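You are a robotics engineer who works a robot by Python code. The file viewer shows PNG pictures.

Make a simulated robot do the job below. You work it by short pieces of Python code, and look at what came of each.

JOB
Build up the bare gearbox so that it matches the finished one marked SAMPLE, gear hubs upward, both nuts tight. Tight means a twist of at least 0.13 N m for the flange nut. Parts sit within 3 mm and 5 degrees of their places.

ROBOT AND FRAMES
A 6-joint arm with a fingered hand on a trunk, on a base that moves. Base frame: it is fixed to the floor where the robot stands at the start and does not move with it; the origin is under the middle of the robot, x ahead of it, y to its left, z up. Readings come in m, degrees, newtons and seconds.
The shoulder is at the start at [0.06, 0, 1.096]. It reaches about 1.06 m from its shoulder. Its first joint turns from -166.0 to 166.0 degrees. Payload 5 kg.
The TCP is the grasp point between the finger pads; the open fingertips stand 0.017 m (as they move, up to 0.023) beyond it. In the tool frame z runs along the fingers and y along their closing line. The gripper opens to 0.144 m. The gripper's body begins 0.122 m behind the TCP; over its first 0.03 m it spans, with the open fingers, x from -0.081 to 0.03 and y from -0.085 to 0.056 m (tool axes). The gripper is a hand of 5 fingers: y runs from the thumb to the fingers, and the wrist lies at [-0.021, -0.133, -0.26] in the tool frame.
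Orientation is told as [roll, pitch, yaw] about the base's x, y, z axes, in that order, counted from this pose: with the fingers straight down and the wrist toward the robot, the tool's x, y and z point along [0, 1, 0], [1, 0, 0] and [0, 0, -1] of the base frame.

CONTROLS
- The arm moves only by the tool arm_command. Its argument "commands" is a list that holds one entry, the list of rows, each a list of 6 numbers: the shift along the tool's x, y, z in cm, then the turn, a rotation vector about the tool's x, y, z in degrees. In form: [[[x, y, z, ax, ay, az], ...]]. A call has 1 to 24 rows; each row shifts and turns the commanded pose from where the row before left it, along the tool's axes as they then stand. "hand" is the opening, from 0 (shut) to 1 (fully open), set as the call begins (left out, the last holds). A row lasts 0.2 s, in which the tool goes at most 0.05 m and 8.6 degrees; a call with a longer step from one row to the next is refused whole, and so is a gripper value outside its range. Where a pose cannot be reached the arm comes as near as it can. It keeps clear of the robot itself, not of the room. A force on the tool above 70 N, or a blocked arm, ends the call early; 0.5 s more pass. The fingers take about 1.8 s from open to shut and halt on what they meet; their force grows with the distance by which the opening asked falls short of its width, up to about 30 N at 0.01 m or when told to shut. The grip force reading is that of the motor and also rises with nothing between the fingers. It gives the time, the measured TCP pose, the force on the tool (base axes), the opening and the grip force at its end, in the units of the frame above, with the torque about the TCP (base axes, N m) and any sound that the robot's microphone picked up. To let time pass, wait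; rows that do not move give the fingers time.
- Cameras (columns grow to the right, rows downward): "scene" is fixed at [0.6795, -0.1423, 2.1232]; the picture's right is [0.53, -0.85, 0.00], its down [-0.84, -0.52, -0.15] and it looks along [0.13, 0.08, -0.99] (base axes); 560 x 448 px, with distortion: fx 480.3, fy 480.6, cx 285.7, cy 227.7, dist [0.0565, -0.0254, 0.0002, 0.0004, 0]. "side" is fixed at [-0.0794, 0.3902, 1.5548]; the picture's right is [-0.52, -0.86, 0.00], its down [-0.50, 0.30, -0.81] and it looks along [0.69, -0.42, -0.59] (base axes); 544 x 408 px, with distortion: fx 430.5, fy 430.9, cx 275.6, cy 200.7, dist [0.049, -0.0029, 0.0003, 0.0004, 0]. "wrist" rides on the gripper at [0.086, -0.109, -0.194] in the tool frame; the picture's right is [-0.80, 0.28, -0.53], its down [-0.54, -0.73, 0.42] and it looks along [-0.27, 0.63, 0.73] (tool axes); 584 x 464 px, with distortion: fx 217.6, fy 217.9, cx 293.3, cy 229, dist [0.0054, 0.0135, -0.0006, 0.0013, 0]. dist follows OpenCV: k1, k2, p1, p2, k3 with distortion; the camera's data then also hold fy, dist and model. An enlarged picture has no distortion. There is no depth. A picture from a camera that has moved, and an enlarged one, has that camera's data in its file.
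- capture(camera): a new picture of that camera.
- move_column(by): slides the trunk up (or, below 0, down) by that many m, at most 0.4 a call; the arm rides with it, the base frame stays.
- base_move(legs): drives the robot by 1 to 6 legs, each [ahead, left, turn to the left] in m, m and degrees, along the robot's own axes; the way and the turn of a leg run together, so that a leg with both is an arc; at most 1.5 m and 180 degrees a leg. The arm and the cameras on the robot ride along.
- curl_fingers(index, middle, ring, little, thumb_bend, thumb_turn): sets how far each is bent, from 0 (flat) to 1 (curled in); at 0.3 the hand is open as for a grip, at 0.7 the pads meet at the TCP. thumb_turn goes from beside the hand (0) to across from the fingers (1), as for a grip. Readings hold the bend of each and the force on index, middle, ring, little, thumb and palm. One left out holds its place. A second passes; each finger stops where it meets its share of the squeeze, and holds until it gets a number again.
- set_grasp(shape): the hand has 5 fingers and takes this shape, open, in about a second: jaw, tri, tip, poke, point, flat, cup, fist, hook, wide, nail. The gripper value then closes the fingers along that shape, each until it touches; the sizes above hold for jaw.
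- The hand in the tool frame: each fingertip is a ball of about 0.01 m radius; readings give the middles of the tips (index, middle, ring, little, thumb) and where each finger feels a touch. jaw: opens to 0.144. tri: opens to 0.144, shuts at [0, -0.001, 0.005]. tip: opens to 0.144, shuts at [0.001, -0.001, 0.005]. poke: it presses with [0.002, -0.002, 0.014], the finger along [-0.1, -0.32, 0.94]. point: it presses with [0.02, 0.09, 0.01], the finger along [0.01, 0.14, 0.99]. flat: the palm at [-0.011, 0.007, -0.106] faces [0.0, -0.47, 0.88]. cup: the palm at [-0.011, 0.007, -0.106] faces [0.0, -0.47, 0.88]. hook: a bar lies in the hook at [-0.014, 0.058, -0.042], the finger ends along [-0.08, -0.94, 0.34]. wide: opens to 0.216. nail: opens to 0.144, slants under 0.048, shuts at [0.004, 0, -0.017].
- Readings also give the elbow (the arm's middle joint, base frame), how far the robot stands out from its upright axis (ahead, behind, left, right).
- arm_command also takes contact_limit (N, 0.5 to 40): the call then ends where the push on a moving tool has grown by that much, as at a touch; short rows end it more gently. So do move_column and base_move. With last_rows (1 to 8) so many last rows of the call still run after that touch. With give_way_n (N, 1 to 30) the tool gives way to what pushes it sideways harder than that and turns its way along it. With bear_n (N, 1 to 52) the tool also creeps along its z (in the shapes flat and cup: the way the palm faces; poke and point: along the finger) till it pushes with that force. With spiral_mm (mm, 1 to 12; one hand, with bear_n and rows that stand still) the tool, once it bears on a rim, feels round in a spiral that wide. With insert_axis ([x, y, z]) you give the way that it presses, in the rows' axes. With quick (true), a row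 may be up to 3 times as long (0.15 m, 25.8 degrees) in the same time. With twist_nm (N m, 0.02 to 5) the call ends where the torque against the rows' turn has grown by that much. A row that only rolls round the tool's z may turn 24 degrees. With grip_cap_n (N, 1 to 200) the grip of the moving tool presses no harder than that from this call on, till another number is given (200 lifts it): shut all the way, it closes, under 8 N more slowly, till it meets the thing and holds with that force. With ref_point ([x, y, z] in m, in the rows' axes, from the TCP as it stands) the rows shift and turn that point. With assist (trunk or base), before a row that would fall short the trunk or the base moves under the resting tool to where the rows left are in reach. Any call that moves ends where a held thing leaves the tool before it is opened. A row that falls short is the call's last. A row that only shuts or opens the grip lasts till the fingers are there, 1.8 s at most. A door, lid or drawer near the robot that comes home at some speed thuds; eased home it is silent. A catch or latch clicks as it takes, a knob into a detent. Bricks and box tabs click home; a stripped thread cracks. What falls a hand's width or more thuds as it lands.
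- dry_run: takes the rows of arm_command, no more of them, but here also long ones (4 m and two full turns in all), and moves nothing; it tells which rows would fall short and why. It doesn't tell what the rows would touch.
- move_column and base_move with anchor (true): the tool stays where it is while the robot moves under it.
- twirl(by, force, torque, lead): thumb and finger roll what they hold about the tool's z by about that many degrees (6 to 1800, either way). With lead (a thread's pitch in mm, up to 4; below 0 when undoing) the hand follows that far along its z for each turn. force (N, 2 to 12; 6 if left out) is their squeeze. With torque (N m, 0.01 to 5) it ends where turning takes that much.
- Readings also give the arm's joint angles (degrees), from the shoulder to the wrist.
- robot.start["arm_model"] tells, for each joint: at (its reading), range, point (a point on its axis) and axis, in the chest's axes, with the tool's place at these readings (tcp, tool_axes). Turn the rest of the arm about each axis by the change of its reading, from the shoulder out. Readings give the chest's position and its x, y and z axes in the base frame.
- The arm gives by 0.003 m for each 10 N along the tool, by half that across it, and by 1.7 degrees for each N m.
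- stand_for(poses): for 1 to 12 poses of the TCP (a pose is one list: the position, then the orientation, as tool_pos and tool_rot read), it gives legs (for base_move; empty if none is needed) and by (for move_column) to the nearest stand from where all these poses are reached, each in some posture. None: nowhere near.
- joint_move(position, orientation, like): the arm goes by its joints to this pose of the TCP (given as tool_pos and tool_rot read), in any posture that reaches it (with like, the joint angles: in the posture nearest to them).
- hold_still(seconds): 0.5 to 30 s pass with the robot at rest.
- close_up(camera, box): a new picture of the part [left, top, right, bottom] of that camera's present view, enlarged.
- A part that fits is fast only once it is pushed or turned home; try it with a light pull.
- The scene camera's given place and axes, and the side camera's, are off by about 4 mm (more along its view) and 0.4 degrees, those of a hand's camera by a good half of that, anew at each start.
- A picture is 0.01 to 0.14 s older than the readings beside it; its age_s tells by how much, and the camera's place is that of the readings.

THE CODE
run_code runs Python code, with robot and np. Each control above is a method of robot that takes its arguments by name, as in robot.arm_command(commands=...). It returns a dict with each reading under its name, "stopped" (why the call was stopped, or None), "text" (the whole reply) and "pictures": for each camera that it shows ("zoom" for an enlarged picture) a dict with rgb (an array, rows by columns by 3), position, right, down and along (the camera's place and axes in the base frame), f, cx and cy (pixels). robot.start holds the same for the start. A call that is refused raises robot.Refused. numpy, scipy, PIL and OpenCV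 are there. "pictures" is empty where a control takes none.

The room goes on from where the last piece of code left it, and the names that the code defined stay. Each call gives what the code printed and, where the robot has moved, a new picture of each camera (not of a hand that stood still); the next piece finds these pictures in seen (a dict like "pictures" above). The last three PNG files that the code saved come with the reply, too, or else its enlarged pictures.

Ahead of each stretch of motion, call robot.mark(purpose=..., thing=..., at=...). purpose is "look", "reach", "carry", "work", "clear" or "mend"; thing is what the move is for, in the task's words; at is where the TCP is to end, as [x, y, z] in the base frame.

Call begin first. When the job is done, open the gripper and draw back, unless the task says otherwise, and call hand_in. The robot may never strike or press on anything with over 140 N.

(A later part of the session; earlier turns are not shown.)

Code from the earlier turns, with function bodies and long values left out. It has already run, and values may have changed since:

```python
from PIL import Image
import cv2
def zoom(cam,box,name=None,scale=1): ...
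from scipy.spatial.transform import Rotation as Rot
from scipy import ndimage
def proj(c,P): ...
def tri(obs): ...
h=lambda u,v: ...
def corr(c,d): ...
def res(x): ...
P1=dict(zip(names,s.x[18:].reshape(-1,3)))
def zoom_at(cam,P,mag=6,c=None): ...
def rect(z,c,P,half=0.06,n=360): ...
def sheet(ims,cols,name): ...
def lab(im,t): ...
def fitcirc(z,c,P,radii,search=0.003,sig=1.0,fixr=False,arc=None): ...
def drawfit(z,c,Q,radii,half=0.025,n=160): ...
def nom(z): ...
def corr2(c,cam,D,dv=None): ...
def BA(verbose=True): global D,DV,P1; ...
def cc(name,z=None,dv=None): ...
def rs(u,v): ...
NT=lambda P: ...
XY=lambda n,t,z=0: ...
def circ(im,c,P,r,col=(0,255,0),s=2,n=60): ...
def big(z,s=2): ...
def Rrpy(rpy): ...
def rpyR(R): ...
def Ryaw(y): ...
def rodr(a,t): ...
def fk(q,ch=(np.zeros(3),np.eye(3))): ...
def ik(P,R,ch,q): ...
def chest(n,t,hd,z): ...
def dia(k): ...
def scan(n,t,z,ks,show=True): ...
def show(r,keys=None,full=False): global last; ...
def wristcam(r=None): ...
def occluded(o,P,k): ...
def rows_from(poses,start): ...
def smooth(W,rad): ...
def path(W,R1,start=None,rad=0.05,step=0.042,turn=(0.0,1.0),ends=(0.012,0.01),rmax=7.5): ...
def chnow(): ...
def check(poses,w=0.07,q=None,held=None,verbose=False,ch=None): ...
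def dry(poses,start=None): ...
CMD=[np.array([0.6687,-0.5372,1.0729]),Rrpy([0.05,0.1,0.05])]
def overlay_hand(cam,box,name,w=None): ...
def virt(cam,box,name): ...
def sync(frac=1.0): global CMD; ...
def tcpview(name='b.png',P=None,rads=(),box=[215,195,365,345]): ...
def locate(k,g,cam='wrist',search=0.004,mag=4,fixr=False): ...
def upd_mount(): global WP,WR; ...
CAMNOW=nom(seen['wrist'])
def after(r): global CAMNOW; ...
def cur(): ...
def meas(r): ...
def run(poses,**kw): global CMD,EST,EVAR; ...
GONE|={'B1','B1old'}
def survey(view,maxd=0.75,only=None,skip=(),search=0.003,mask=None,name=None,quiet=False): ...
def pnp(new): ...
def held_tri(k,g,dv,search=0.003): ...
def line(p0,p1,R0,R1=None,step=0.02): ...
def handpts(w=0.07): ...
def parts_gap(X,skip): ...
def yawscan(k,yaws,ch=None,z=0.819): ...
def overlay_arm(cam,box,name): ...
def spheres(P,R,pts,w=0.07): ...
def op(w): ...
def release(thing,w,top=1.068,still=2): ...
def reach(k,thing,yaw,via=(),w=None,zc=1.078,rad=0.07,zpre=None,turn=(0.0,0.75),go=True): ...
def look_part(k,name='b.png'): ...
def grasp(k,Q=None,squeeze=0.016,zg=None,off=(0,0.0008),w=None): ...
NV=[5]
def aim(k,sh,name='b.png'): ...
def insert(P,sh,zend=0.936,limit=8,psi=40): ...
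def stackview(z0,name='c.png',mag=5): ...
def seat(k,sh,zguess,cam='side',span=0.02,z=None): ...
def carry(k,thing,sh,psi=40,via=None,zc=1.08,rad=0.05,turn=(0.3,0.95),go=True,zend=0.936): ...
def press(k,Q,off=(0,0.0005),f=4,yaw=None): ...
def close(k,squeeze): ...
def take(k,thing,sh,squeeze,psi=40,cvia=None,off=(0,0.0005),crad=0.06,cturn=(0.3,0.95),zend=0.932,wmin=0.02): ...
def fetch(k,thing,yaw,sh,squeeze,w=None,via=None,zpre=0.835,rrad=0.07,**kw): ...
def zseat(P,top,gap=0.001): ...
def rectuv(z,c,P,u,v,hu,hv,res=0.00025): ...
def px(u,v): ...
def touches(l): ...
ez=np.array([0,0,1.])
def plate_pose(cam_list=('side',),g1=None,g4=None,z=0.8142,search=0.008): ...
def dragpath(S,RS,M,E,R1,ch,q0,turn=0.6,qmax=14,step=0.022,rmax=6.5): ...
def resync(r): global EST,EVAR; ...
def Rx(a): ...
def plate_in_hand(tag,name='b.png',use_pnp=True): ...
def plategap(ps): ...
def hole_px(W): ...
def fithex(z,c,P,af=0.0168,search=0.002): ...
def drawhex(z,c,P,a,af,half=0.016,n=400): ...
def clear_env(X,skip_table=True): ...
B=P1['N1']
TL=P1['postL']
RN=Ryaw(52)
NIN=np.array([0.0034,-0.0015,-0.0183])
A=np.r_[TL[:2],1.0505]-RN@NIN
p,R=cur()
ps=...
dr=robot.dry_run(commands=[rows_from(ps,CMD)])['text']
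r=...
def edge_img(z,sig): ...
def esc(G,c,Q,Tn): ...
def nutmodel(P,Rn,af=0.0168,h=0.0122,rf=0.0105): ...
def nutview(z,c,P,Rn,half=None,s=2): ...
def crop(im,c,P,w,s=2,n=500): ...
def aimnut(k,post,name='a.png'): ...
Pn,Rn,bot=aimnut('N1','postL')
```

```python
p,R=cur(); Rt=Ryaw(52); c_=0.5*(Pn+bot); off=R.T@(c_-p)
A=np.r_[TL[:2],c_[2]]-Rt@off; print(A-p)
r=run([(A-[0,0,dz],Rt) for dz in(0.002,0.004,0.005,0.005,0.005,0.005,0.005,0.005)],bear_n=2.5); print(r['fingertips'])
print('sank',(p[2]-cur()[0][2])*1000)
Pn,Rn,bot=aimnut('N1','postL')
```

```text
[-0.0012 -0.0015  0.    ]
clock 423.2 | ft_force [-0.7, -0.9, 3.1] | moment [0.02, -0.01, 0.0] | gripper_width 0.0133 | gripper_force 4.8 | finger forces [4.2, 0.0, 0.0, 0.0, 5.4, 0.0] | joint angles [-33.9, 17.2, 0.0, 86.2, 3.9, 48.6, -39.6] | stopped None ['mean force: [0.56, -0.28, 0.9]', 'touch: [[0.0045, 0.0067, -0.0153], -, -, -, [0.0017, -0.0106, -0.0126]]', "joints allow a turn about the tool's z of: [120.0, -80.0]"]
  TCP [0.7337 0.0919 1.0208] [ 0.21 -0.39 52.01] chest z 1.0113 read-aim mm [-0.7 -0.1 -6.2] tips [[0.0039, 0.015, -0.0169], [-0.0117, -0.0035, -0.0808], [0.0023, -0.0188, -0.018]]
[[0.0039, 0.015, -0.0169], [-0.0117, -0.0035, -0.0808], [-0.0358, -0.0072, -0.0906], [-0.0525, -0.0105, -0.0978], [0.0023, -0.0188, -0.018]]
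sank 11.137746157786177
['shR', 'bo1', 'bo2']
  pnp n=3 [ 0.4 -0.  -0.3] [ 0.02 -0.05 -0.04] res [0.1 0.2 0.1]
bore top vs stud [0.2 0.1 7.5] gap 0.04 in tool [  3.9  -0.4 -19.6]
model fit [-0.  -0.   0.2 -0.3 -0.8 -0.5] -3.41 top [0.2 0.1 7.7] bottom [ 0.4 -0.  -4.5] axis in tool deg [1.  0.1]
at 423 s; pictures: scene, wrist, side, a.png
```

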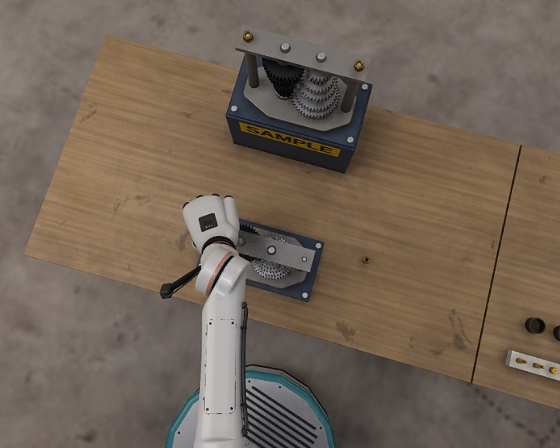

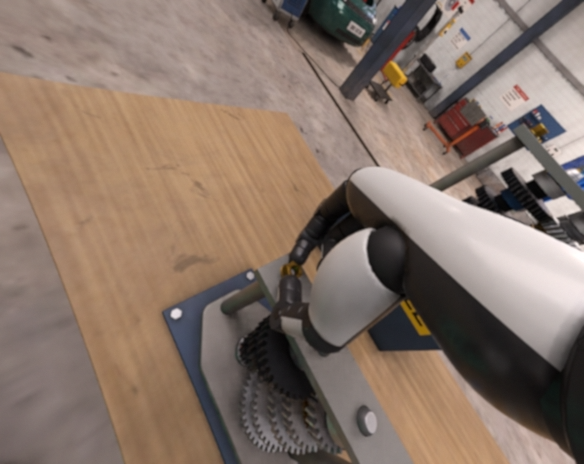

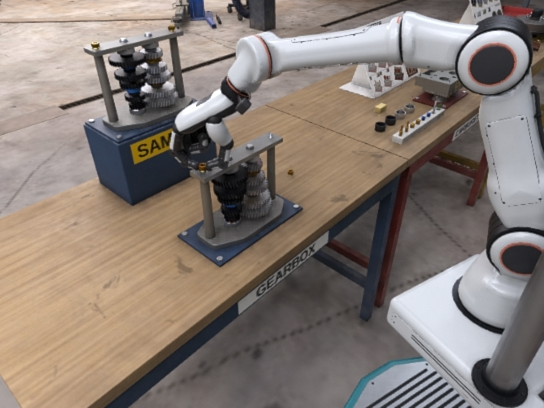

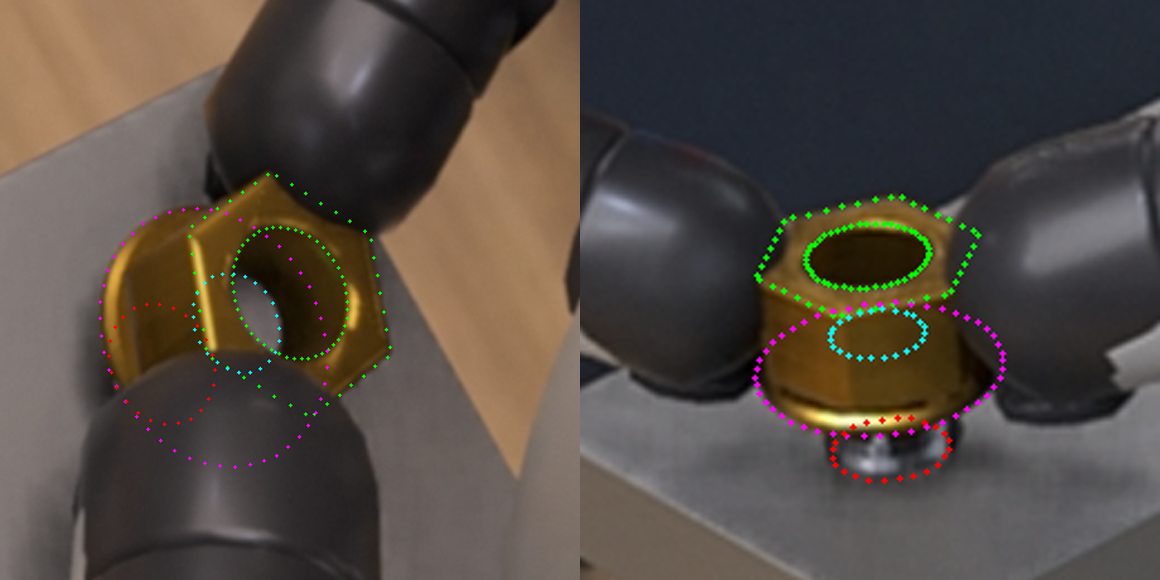

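```python
p,R=cur(); robot.mark(purpose='work',thing='flange nut',at=[float(p[0]),float(p[1]),1.015])
r=robot.twirl(by=720,force=5,torque=0.2,lead=1.5); print(r['text']); resync(r)
def nutstate(post,zg,name='a.png',use_wrist=True):
    TT=P1[post]; g=np.r_[TT[:2],zg]; zs=zoom_at('side',g); cs=cc('side',zs); Gs=edge_img(zs,1.0); zw=zoom('wrist',[245,230,335,320]) if use_wrist else None
    best=[]
    for z_ in np.arange(zg-0.005,zg+0.005,0.0002):
        for a in np.arange(0,60,3.):
            top,fl=nutmodel(np.r_[TT[:2],z_],Rot.from_euler('z',a,degrees=True).as_matrix()); v=cs['position']-g; v[2]=0; m=fl[2]@(v/np.linalg.norm(v))>0.5
            best.append((esc(Gs,cs,*top).mean()+0.5*esc(Gs,cs,fl[0][m],fl[1][m]).mean(),z_,a))
    s,z_,a=max(best); print('nut top z %.4f (gap under flange %.1f mm) flat %.0f score %.1f'%(z_,(z_-0.0122-1.0213)*1000,a,s))
    Pn=np.r_[TT[:2],z_]; Rn=Rot.from_euler('z',a,degrees=True).as_matrix(); ims=[crop(big(zs),cs,TT,130,n=500),crop(nutview(zs,cs,Pn,Rn),cs,TT,130,n=500)]
    if use_wrist: cw=cc('wrist',zw); ims.append(crop(big(zw),cw,TT,260,n=500))
    sheet(ims,len(ims),name); return z_,a
zn,an=nutstate('postL',1.0375)
```

```text
clock: 459.2
tool_pos: [0.7337, 0.0917, 1.0171]
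tool_rot: [-0.2, -0.2, 52.1]
ft_force: [0.3, -0.4, 0.1]
moment: [-0.01, 0.03, -0.03]
gripper_width: 0.0193
gripper_force: 0.0
shape: nail
bend: [0.73, 0.94, 0.96, 0.97, 0.48, 1.0]
finger forces: [0.0, 0.0, 0.0, 0.0, 0.0, 0.0]
fingertips: [[0.0105, 0.0188, -0.0151], [-0.0125, -0.0053, -0.0694], [-0.0365, -0.0078, -0.0808], [-0.0522, -0.0098, -0.0916], [-0.0035, -0.0224, -0.018]]
joint angles: [-34.0, 17.2, 0.0, 86.6, 3.6, 48.1, -39.4]
elbow: [0.3276, -0.2592, 1.3378]
trunk travel left (down, up): [-0.42, 0.17]
robot x, y, heading: [0.1489, -0.3405, 0.2]
stands out: [0.673, 0.319, 0.506, 0.319]
chest position: [0.1513, -0.3356, 1.0112]
chest axes: [[1.0, 0.0022, -0.0009], [-0.0022, 1.0, -0.0014], [0.0009, 0.0014, 1.0]]
fingers rolled: 719.0
strokes: 18
clock 459.2 | ft_force [0.3, -0.4, 0.1] | moment [-0.01, 0.03, -0.03] | gripper_width 0.0193 | gripper_force 0.0 | finger forces [0.0, 0.0, 0.0, 0.0, 0.0, 0.0] | joint angles [-34.0, 17.2, 0.0, 86.6, 3.6, 48.1, -39.4] | stopped None ['fingers rolled: 719.0', 'strokes: 18']
  TCP [0.7336 0.0922 1.0173] [-0.2  -0.24 52.05] base [0.1489, -0.3405, 0.2] chest [0.1513, -0.3356, 1.0112]
nut top z 1.0369 (gap under flange 3.4 mm) flat 36 score 5.0
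at 459 s; pictures: scene, wrist, side, a.png
```

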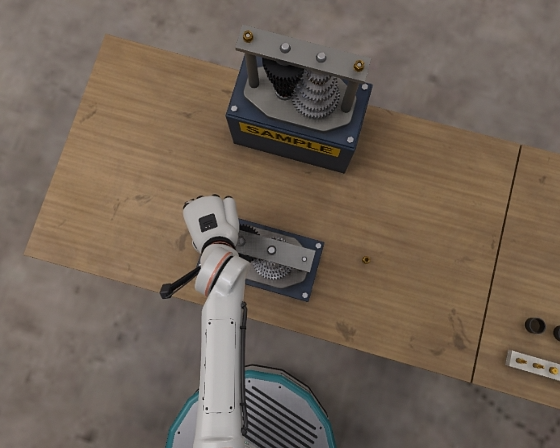

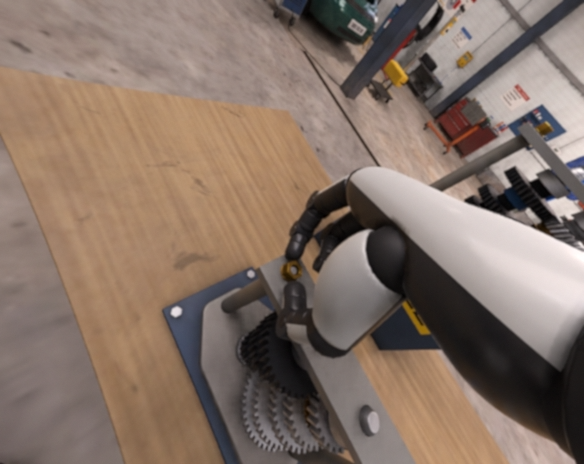

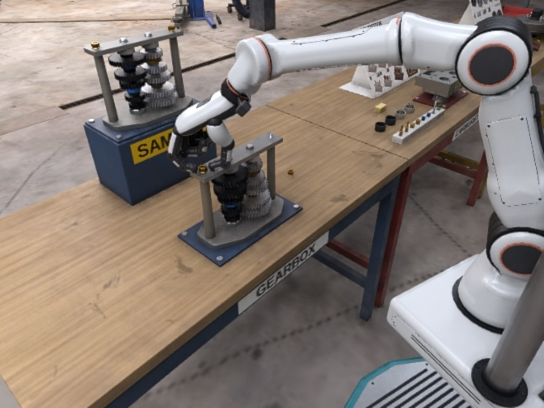

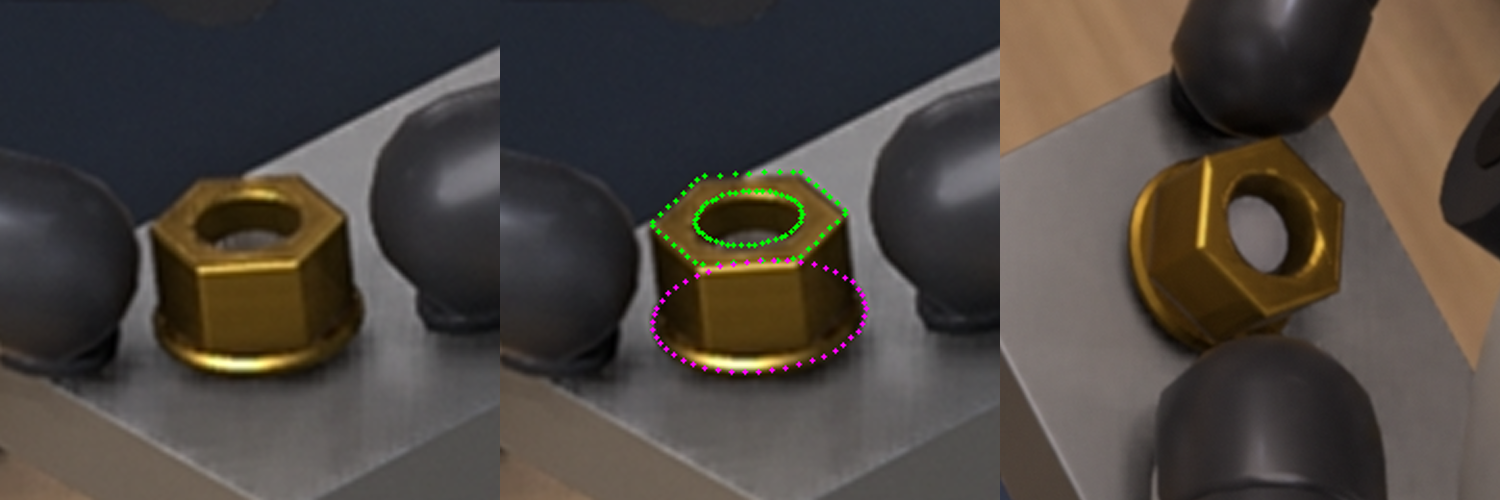

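```python
r=robot.arm_command(commands=[[[0,0,0,0,0,0]]],grip_cap_n=200); show(r); print(r['fingertips'])
r=robot.twirl(by=1100,force=5,torque=0.2,lead=1.3); print(r['text']); resync(r)
zn,an=nutstate('postL',1.0345)
```

```text
clock 460.2 | ft_force [0.9, 0.5, 0.0] | moment [0.02, 0.02, -0.01] | gripper_width 0.0234 | gripper_force 0.1 | finger forces [0.0, 0.0, 0.0, 0.0, 0.0, 0.1] | joint angles [-34.1, 17.1, 0.0, 86.8, 3.6, 48.0, -39.3] | stopped None ['mean force: [-0.3, -0.15, -0.22]', "joints allow a turn about the tool's z of: [120.0, -80.0]"]
[[0.0038, 0.0218, -0.0159], [-0.0128, -0.0051, -0.0681], [-0.0362, -0.0104, -0.0793], [-0.0503, -0.0116, -0.088], [0.0032, -0.023, -0.018]]
clock: 534.8
tool_pos: [0.7359, 0.0926, 1.0193]
tool_rot: [0.1, -0.9, 54.2]
ft_force: [-0.1, 0.2, 0.2]
moment: [-0.01, 0.0, 0.03]
gripper_width: 0.0376
gripper_force: 0.1
shape: nail
bend: [0.7, 0.93, 0.95, 0.96, 0.48, 1.0]
finger forces: [0.0, 0.0, 0.0, 0.0, 0.1, 0.0]
fingertips: [[0.0029, 0.0302, -0.0148], [-0.0125, -0.0056, -0.0665], [-0.0352, -0.0098, -0.0782], [-0.0527, -0.0122, -0.089], [0.002, -0.0309, -0.0173]]
joint angles: [-33.2, 17.5, 0.0, 86.3, 6.7, 48.6, -44.0]
elbow: [0.328, -0.2565, 1.3371]
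trunk travel left (down, up): [-0.42, 0.17]
robot x, y, heading: [0.1489, -0.3405, 0.2]
stands out: [0.675, 0.319, 0.505, 0.319]
chest position: [0.1514, -0.3356, 1.0112]
chest axes: [[1.0, 0.0022, -0.001], [-0.0022, 1.0, -0.0014], [0.001, 0.0014, 1.0]]
fingers rolled: 492.0
strokes: 12
stopped: the twist at the wrist rose to the torque asked for
clock 534.8 | ft_force [-0.1, 0.2, 0.2] | moment [-0.01, 0.0, 0.03] | gripper_width 0.0376 | gripper_force 0.1 | finger forces [0.0, 0.0, 0.0, 0.0, 0.1, 0.0] | joint angles [-33.2, 17.5, 0.0, 86.3, 6.7, 48.6, -44.0] | stopped the twist at the wrist rose to the torque asked for ['fingers rolled: 492.0', 'strokes: 12']
  TCP [0.7359 0.0918 1.0185] [ 0.16 -0.91 54.12] base [0.1489, -0.3405, 0.2] chest [0.1514, -0.3356, 1.0112]
nut top z 1.0343 (gap under flange 0.8 mm) flat 0 score 4.9
at 535 s; pictures: scene, wrist, side, a.png
```

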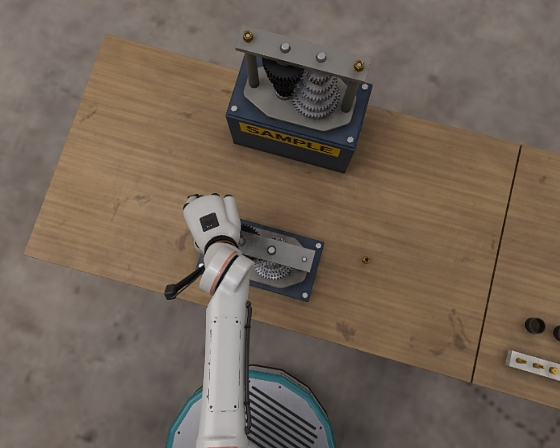

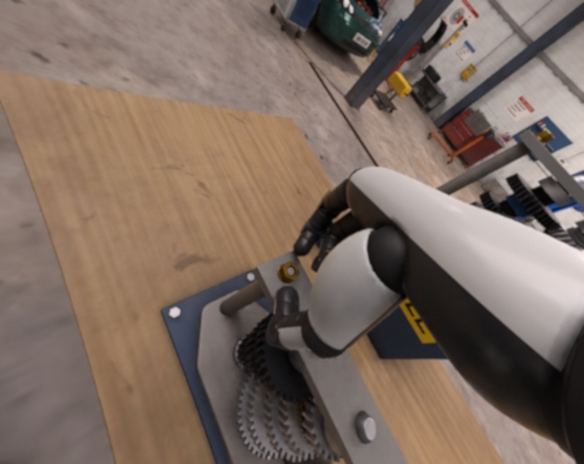

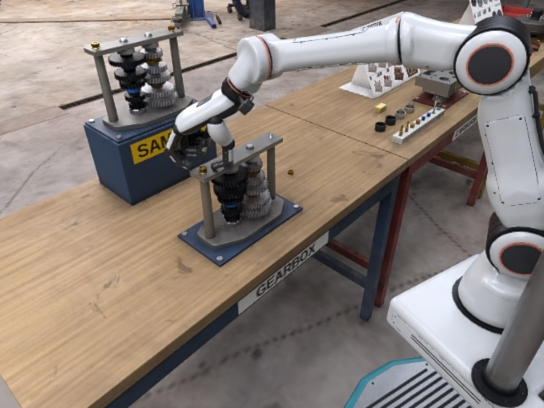

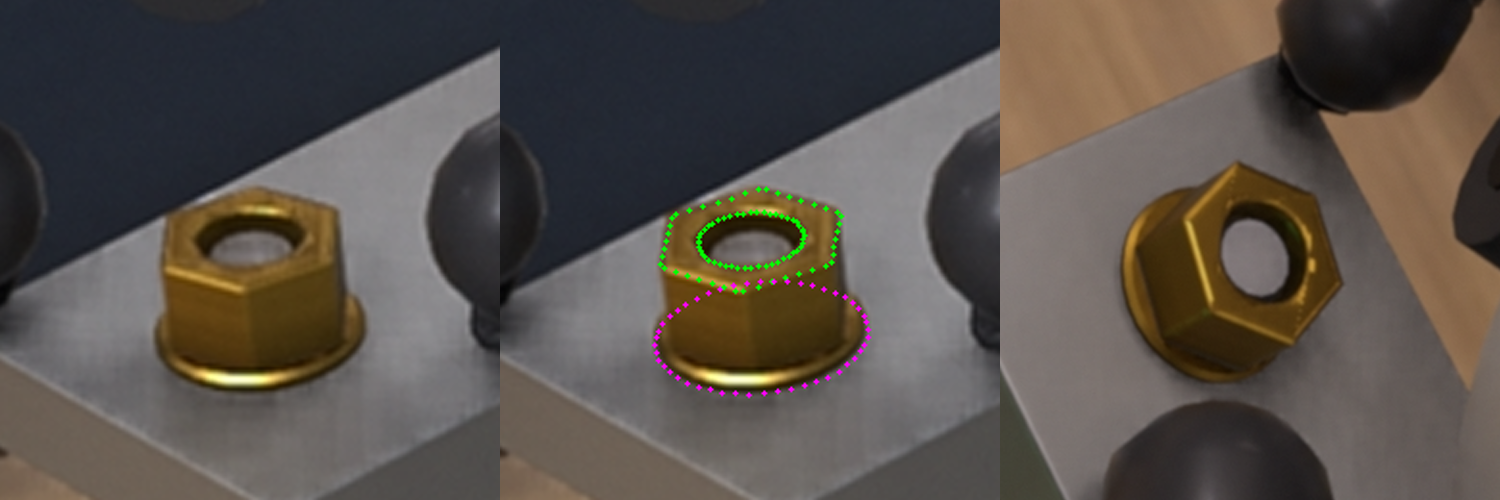

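```python
def nutfit(post,zg,ag,name='a.png'):
    TT=P1[post]; g=np.r_[TT[:2],zg]; NV[0]+=1; new=survey('v%d'%NV[0],maxd=0.55,quiet=True,skip=[post,'shL','postL','postR']); dv=pnp(new)
    zw=zoom_at('wrist',g,mag=6,c=cc('wrist',CAMNOW)); cw=cc('wrist',zw,dv); zs=zoom_at('side',g); cs=cc('side',zs); Gw,Gs=edge_img(zw,2),edge_img(zs,1.0)
    from scipy.optimize import minimize
    def pose(x): return g+x[:3]/1000,Rot.from_euler('z',x[3],degrees=True).as_matrix()
    def cost(x):
        top,fl=nutmodel(*pose(x)); return -(esc(Gw,cw,*top).mean()/2+esc(Gs,cs,*top).mean()/3)
    o=min((minimize(cost,x0,method='Nelder-Mead',options=dict(initial_simplex=np.vstack([x0,x0+np.diag([.3,.3,.3,3])]),xatol=0.02,fatol=1e-4)) for x0 in[np.array([0,0,dz,ag+da]) for dz in(-.5,.5) for da in(-8,0,8)]),key=lambda o:o.fun)
    Pn,Rn=pose(o.x); print('nut top',((Pn-TT)*1000).round(1),'z %.4f'%Pn[2],'flat %.1f'%o.x[3],round(o.fun,2))
    sheet([crop(nutview(zw,cw,Pn,Rn),cw,g-[0,0,0.006],200,n=560),crop(nutview(zs,cs,Pn,Rn),cs,g-[0,0,0.006],100,n=560)],2,name); return Pn,o.x[3],zw,cw,zs,cs
Pn,an,zw,cw,zs,cs=nutfit('postL',1.0343,0.)
# plate's top corners from the same two pictures
Image.fromarray(big(zw)).save('b.png'); Image.fromarray(big(zs)).save('c.png')
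```

```text
pnp n=2 [-0.1  0.5  0.1] [0.01 0.03 0.04] res [0.1 0.1]
nut top [0.5 0.2 1.2] z 1.0341 flat 2.9 -2.5
at 535 s; pictures: a.png, b.png, c.png
```

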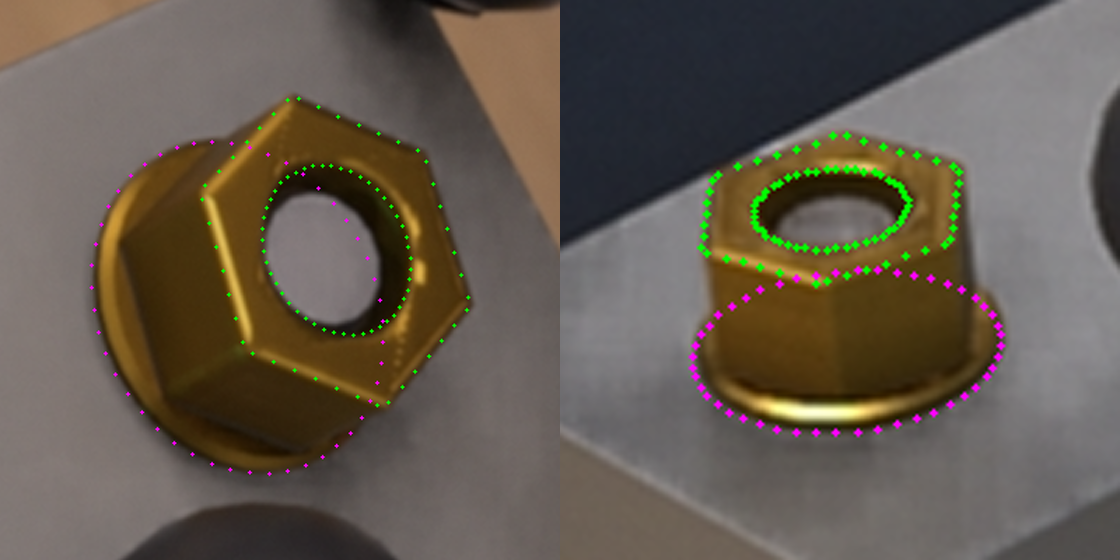

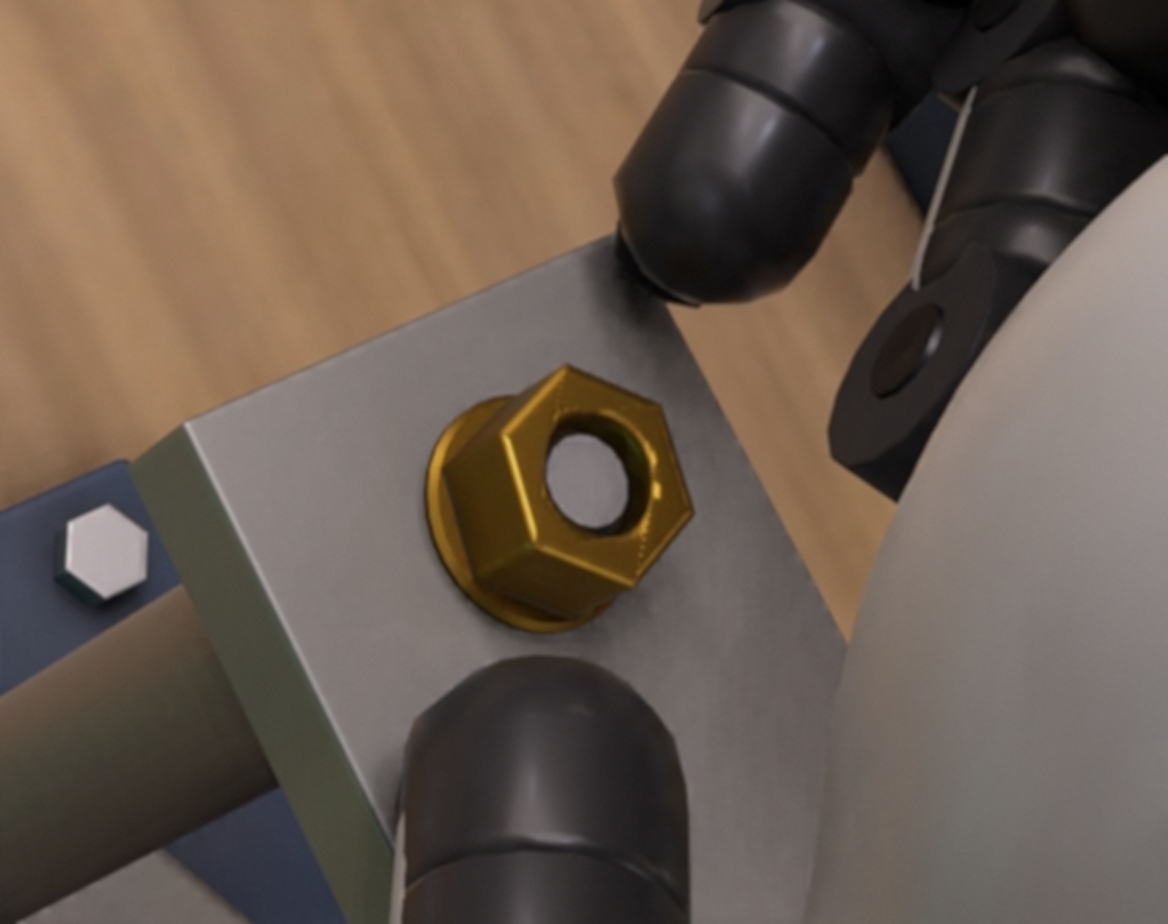

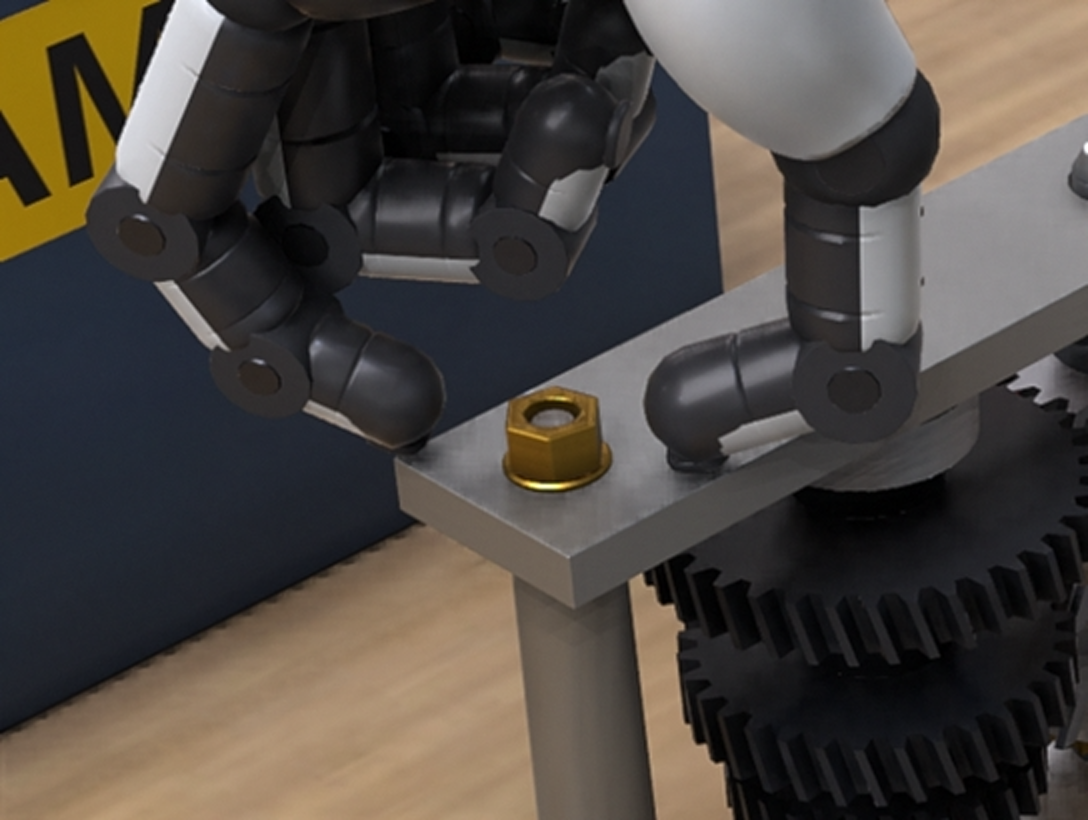

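```python
Qc,e=tri([(cw,px(187,424)),(cs,px(570.5,557))]); print('plate corner top',NT(Qc).round(4),np.round(e,4))
Qb,e=tri([(cw,px(129,466)),(cs,px(574,606))]); print('plate corner bottom',NT(Qb).round(4),np.round(e,4))
# flange: height of its widest ring, from its outline in both pictures
def flange_h(zl,cl,sig,Pn):
    G=edge_img(zl,sig); v=cl['position']-Pn; a0=np.arctan2(v[1],v[0]); out=[]
    th=a0+np.linspace(-1.5,1.5,40); E=np.c_[np.cos(th),np.sin(th),0*th]; Tn=np.c_[-np.sin(th),np.cos(th),0*th]
    for h in np.arange(0.009,0.0135,0.0001):
        for rf in np.arange(0.0098,0.011,0.0001): out.append((esc(G,cl,Pn+rf*E-[0,0,h],Tn).mean(),h,rf))
    return np.round(sorted(out)[::-1][:3],4)
print(flange_h(zs,cs,0.8,Pn))
# the same on the nut that lies on the bench
z2=zoom_at('side',P1['N2']); c2=cc('side',z2); print(flange_h(z2,c2,0.8,P1['N2']))
# the sample's left nut, and ours, side by side
zsm=zoom('side',[75,25,135,70]); Image.fromarray(big(zsm)).save('b.png')
zt=zoom('scene',[225,15,275,55]); Image.fromarray(big(zt)).save('c.png')
```

```text
plate corner top [0.7008 0.0992 1.0224] [0.0003 0.0003]
plate corner bottom [0.7007 0.0989 1.0113] [0. 0.]
[[3.9323 0.0103 0.0106]
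 [3.9209 0.0102 0.0107]
 [3.9138 0.0102 0.0108]]
[[3.5782 0.0096 0.0098]
 [3.5686 0.0097 0.0098]
 [3.5685 0.0095 0.0099]]
at 535 s; pictures: b.png, c.png
```

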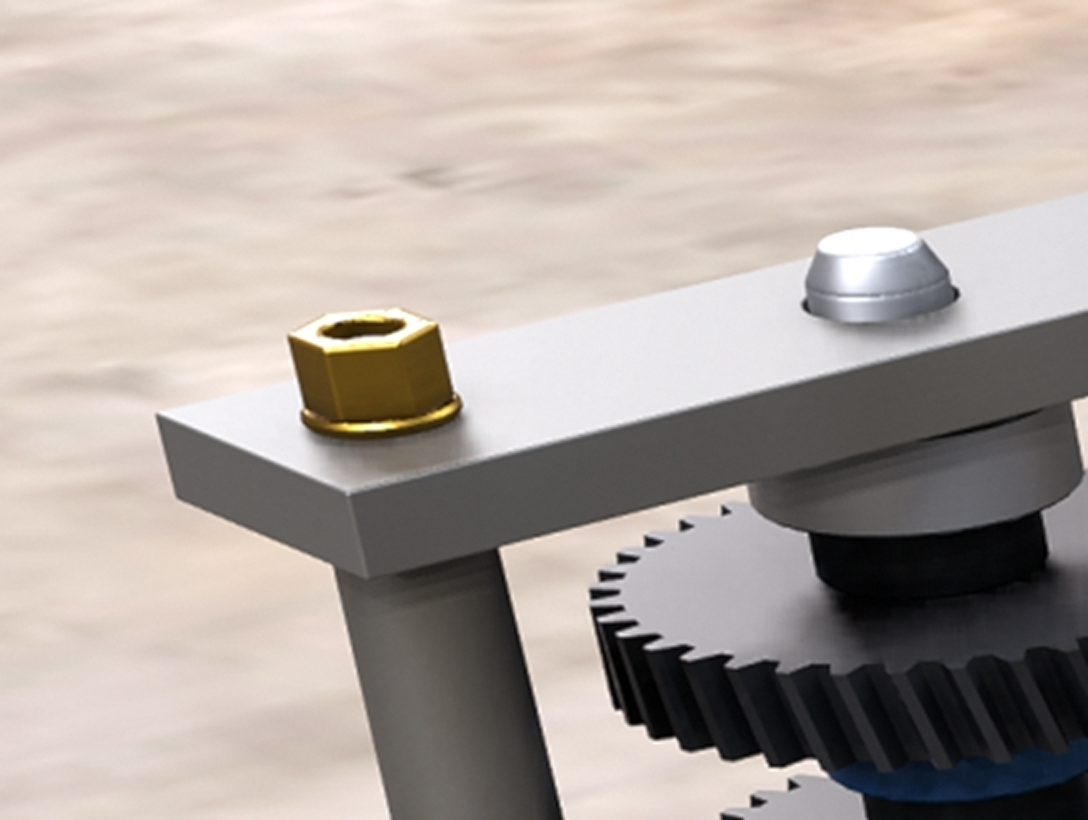

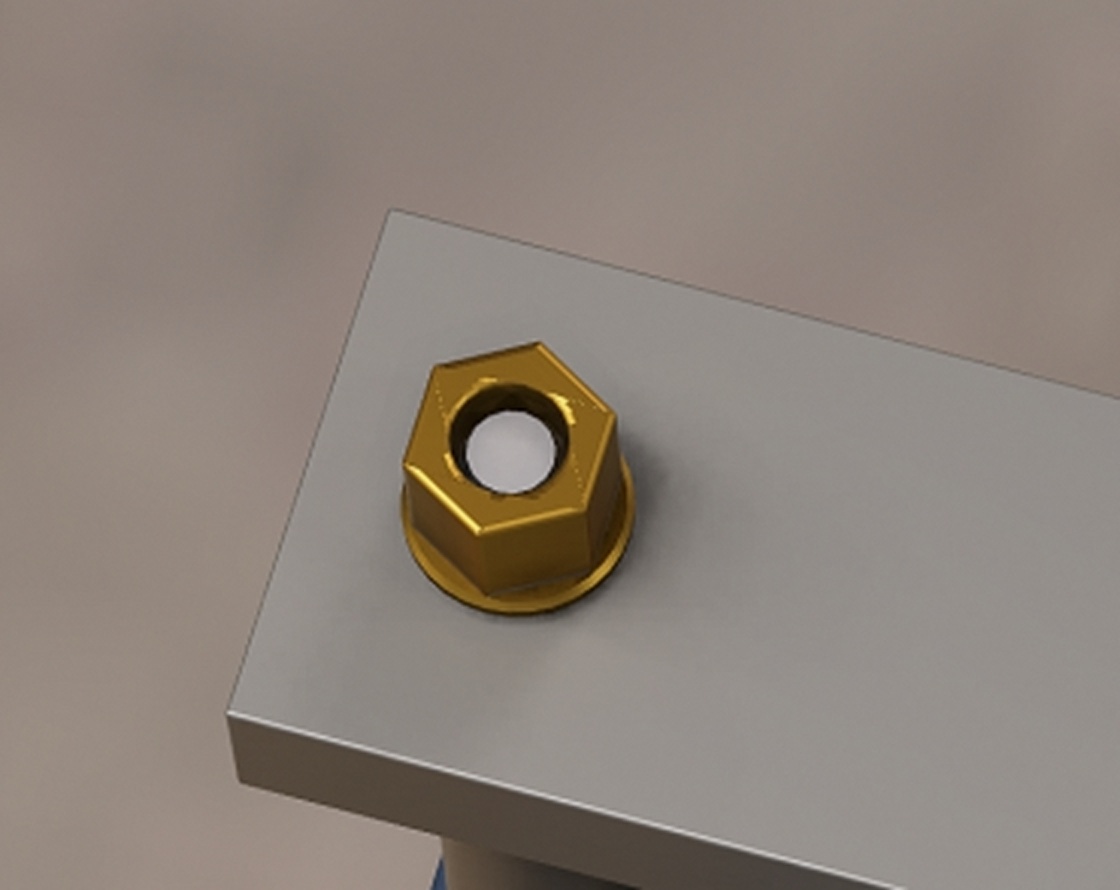

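```python
def twistcheck(Pn,yaw,tq=0.22,z=1.0162,deg=30):
    Rt=Ryaw(yaw); ax=np.array([0.0034,-0.0012,0]); A=np.r_[Pn[:2],z]-Rt@ax; p,R=cur()
    robot.mark(purpose='work',thing='flange nut',at=[float(x) for x in A])
    n=max(2,int(np.ceil(abs(yaw-rpyR(R)[2])/6)))
    rv=Rot.from_matrix(Rt@R.T).as_rotvec()
    r=run([(p+(A-p)*(i+1)/n,Rot.from_rotvec(rv*(i+1)/n).as_matrix()@R) for i in range(n)],hand=op(0.026),contact_limit=6)
    if r['stopped']: return r
    p,R=cur(); r=run([(p,R)]*2,hand=0,grip_cap_n=24); print(r['fingertips'])
    return r
r=twistcheck(Pn,62.9)
tcpview('b.png',box=[250,235,330,315]); Image.fromarray(big(zoom_at('side',TL))).save('c.png')
```

```text
clock 535.8 | ft_force [-1.1, -1.1, 0.2] | moment [-0.02, 0.04, 0.02] | gripper_width 0.0256 | gripper_force 0.0 | finger forces [0.0, 0.0, 0.0, 0.1, 0.0, 0.1] | joint angles [-31.8, 20.0, 0.0, 82.9, 11.0, 54.7, -58.1] | stopped None ["joints allow a turn about the tool's z of: [130.0, -70.0]"]
  TCP [0.7341 0.0939 1.0155] [ 0.09 -0.07 62.95] chest z 1.0112 read-aim mm [-0.3  1.  -1.4] tips [[0.004, 0.0189, -0.0187], [-0.0124, -0.006, -0.0702], [0.0029, -0.0239, -0.0191]]
clock 537.5 | ft_force [2.9, 0.1, 0.7] | moment [0.14, -0.04, -0.06] | gripper_width 0.0104 | gripper_force 24.0 | finger forces [21.2, 0.1, 0.0, 0.1, 19.7, 0.0] | joint angles [-31.8, 19.8, 0.0, 83.2, 11.3, 54.4, -58.0] | stopped None ['mean force: [1.03, 0.48, 0.59]', 'touch: [[0.0035, 0.0076, -0.007], -, -, -, [0.0015, -0.0116, -0.0144]]', "joints allow a turn about the tool's z of: [130.0, -70.0]"]
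  TCP [0.7339 0.0939 1.0155] [ 0.13 -0.27 62.92] chest z 1.0112 read-aim mm [-0.3 -0.2  0. ] tips [[0.0035, 0.014, -0.0156], [-0.0118, -0.0062, -0.0793], [0.0034, -0.0191, -0.0182]]
[[0.0035, 0.014, -0.0156], [-0.0118, -0.0062, -0.0793], [-0.0354, -0.0087, -0.0887], [-0.0509, -0.0101, -0.0973], [0.0034, -0.0191, -0.0182]]
at 538 s; pictures: scene, wrist, side, b.png, c.png
```

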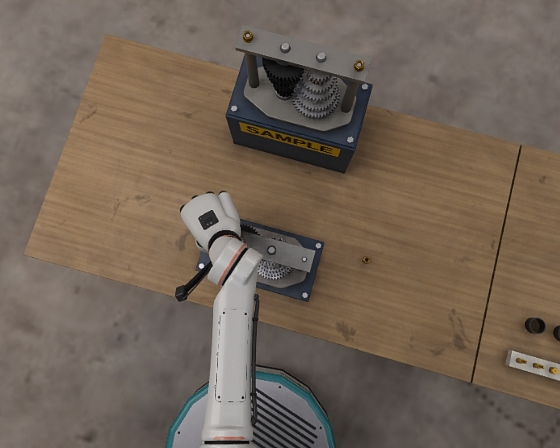

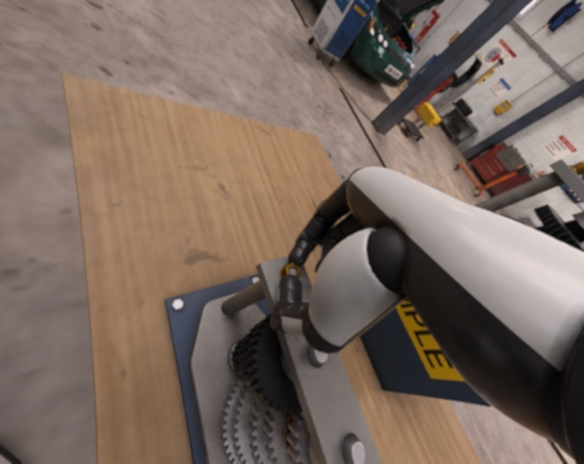

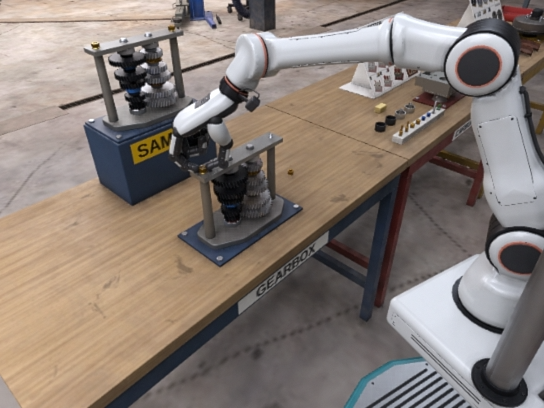

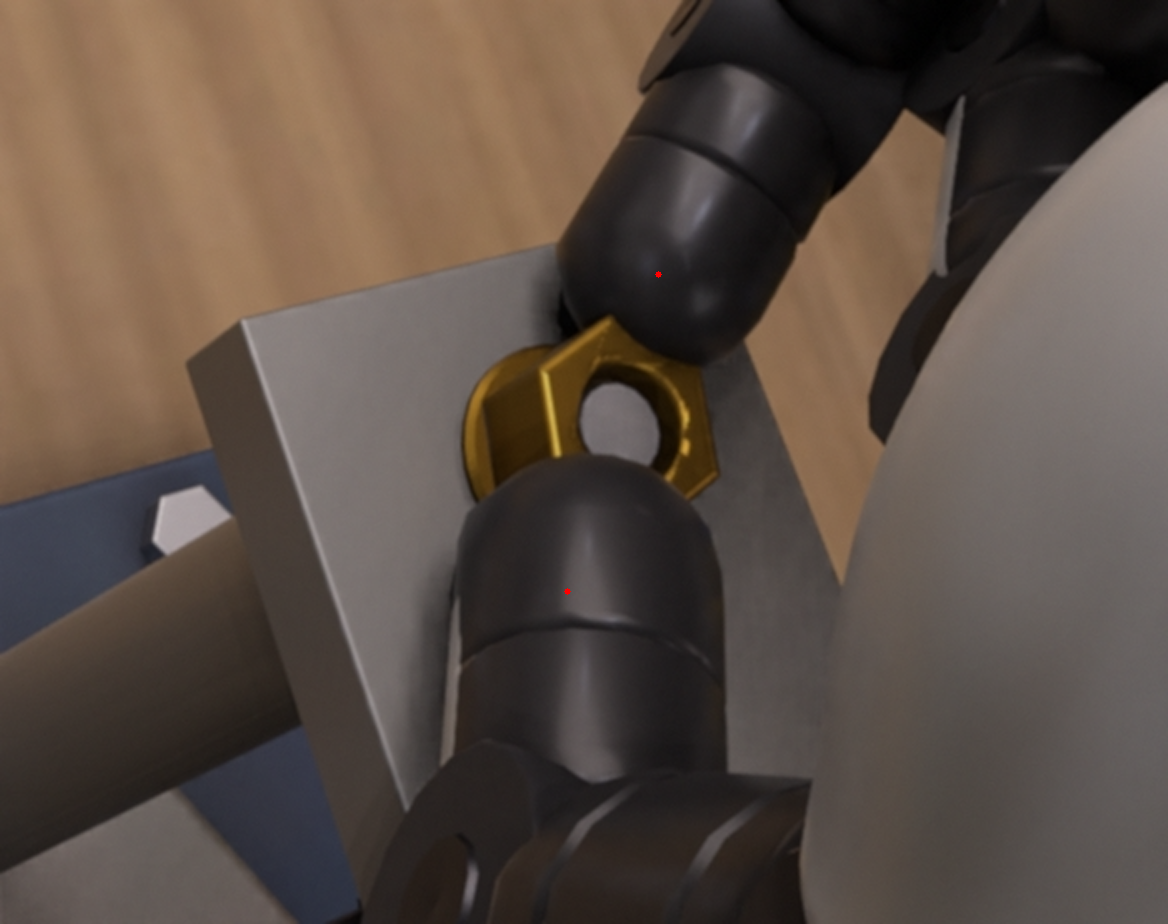

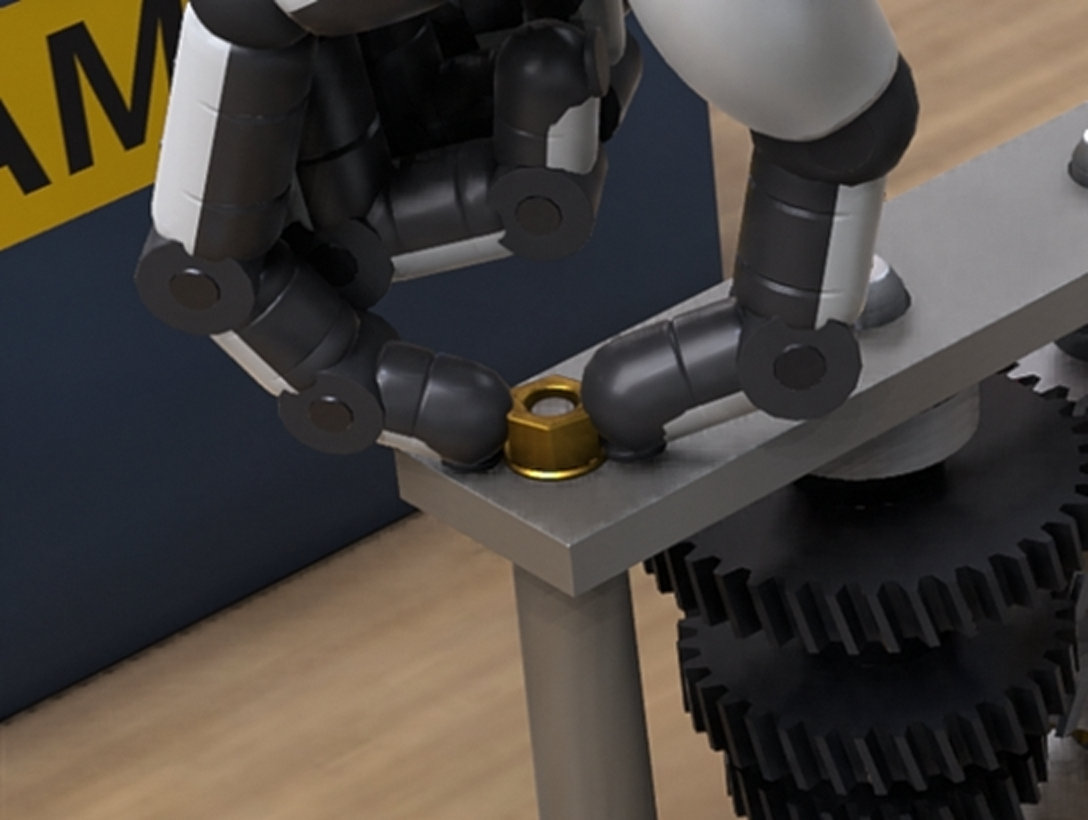

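```python
def wristturn(Pn,deg,tq,step=2.0):
    p,R=cur(); c_=np.r_[Pn[:2],p[2]]; ps=[]
    for a in np.arange(step,deg+0.01,step):
        Z=Rot.from_euler('z',-a,degrees=True).as_matrix(); ps.append((c_+Z@(p-c_),Z@R))
    r=run(ps,twist_nm=tq); p,R=cur()
    print('twist about the stud %.3f'%(r['moment'][2]+np.cross(p-c_,r['ft_force'])[2])); print(r['fingertips']); return r
r=wristturn(Pn,24,0.25)
tcpview('b.png',box=[250,235,330,315]); Pn2,an2,zw,cw,zs,cs=nutfit('postL',1.0341,an)
```

```text
clock 540.8 | ft_force [2.8, -4.2, -0.1] | moment [0.13, -0.02, 0.2] | gripper_width 0.01 | gripper_force 24.5 | finger forces [21.8, 0.0, 0.1, 0.0, 22.7, 0.0] | joint angles [-36.9, 15.7, 0.0, 88.7, -9.2, 44.4, -15.0] | stopped None ['touch: [[0.0027, 0.0077, -0.0092], -, -, -, [0.0047, -0.0118, -0.0131]]', "joints allow a turn about the tool's z of: [110.0, -90.0]"]
  TCP [0.7339 0.0928 1.0158] [ 0.11 -0.33 39.05] chest z 1.0112 read-aim mm [0.7 0.6 0.8] tips [[0.0071, 0.0139, -0.0148], [-0.0123, -0.0032, -0.0834], [0.0015, -0.019, -0.0182]]
twist about the stud 0.190
[[0.0071, 0.0139, -0.0148], [-0.0123, -0.0032, -0.0834], [-0.0365, -0.0063, -0.0925], [-0.0539, -0.0071, -0.101], [0.0015, -0.019, -0.0182]]
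  pnp n=3 [-0.3 -1.2 -0.7] [-0.07  0.02 -0.08] res [0.1 0.4 0.1]
nut top [0.4 0.3 1.1] z 1.0340 flat 3.7 -2.16
at 541 s; pictures: scene, wrist, side, b.png, a.png
```

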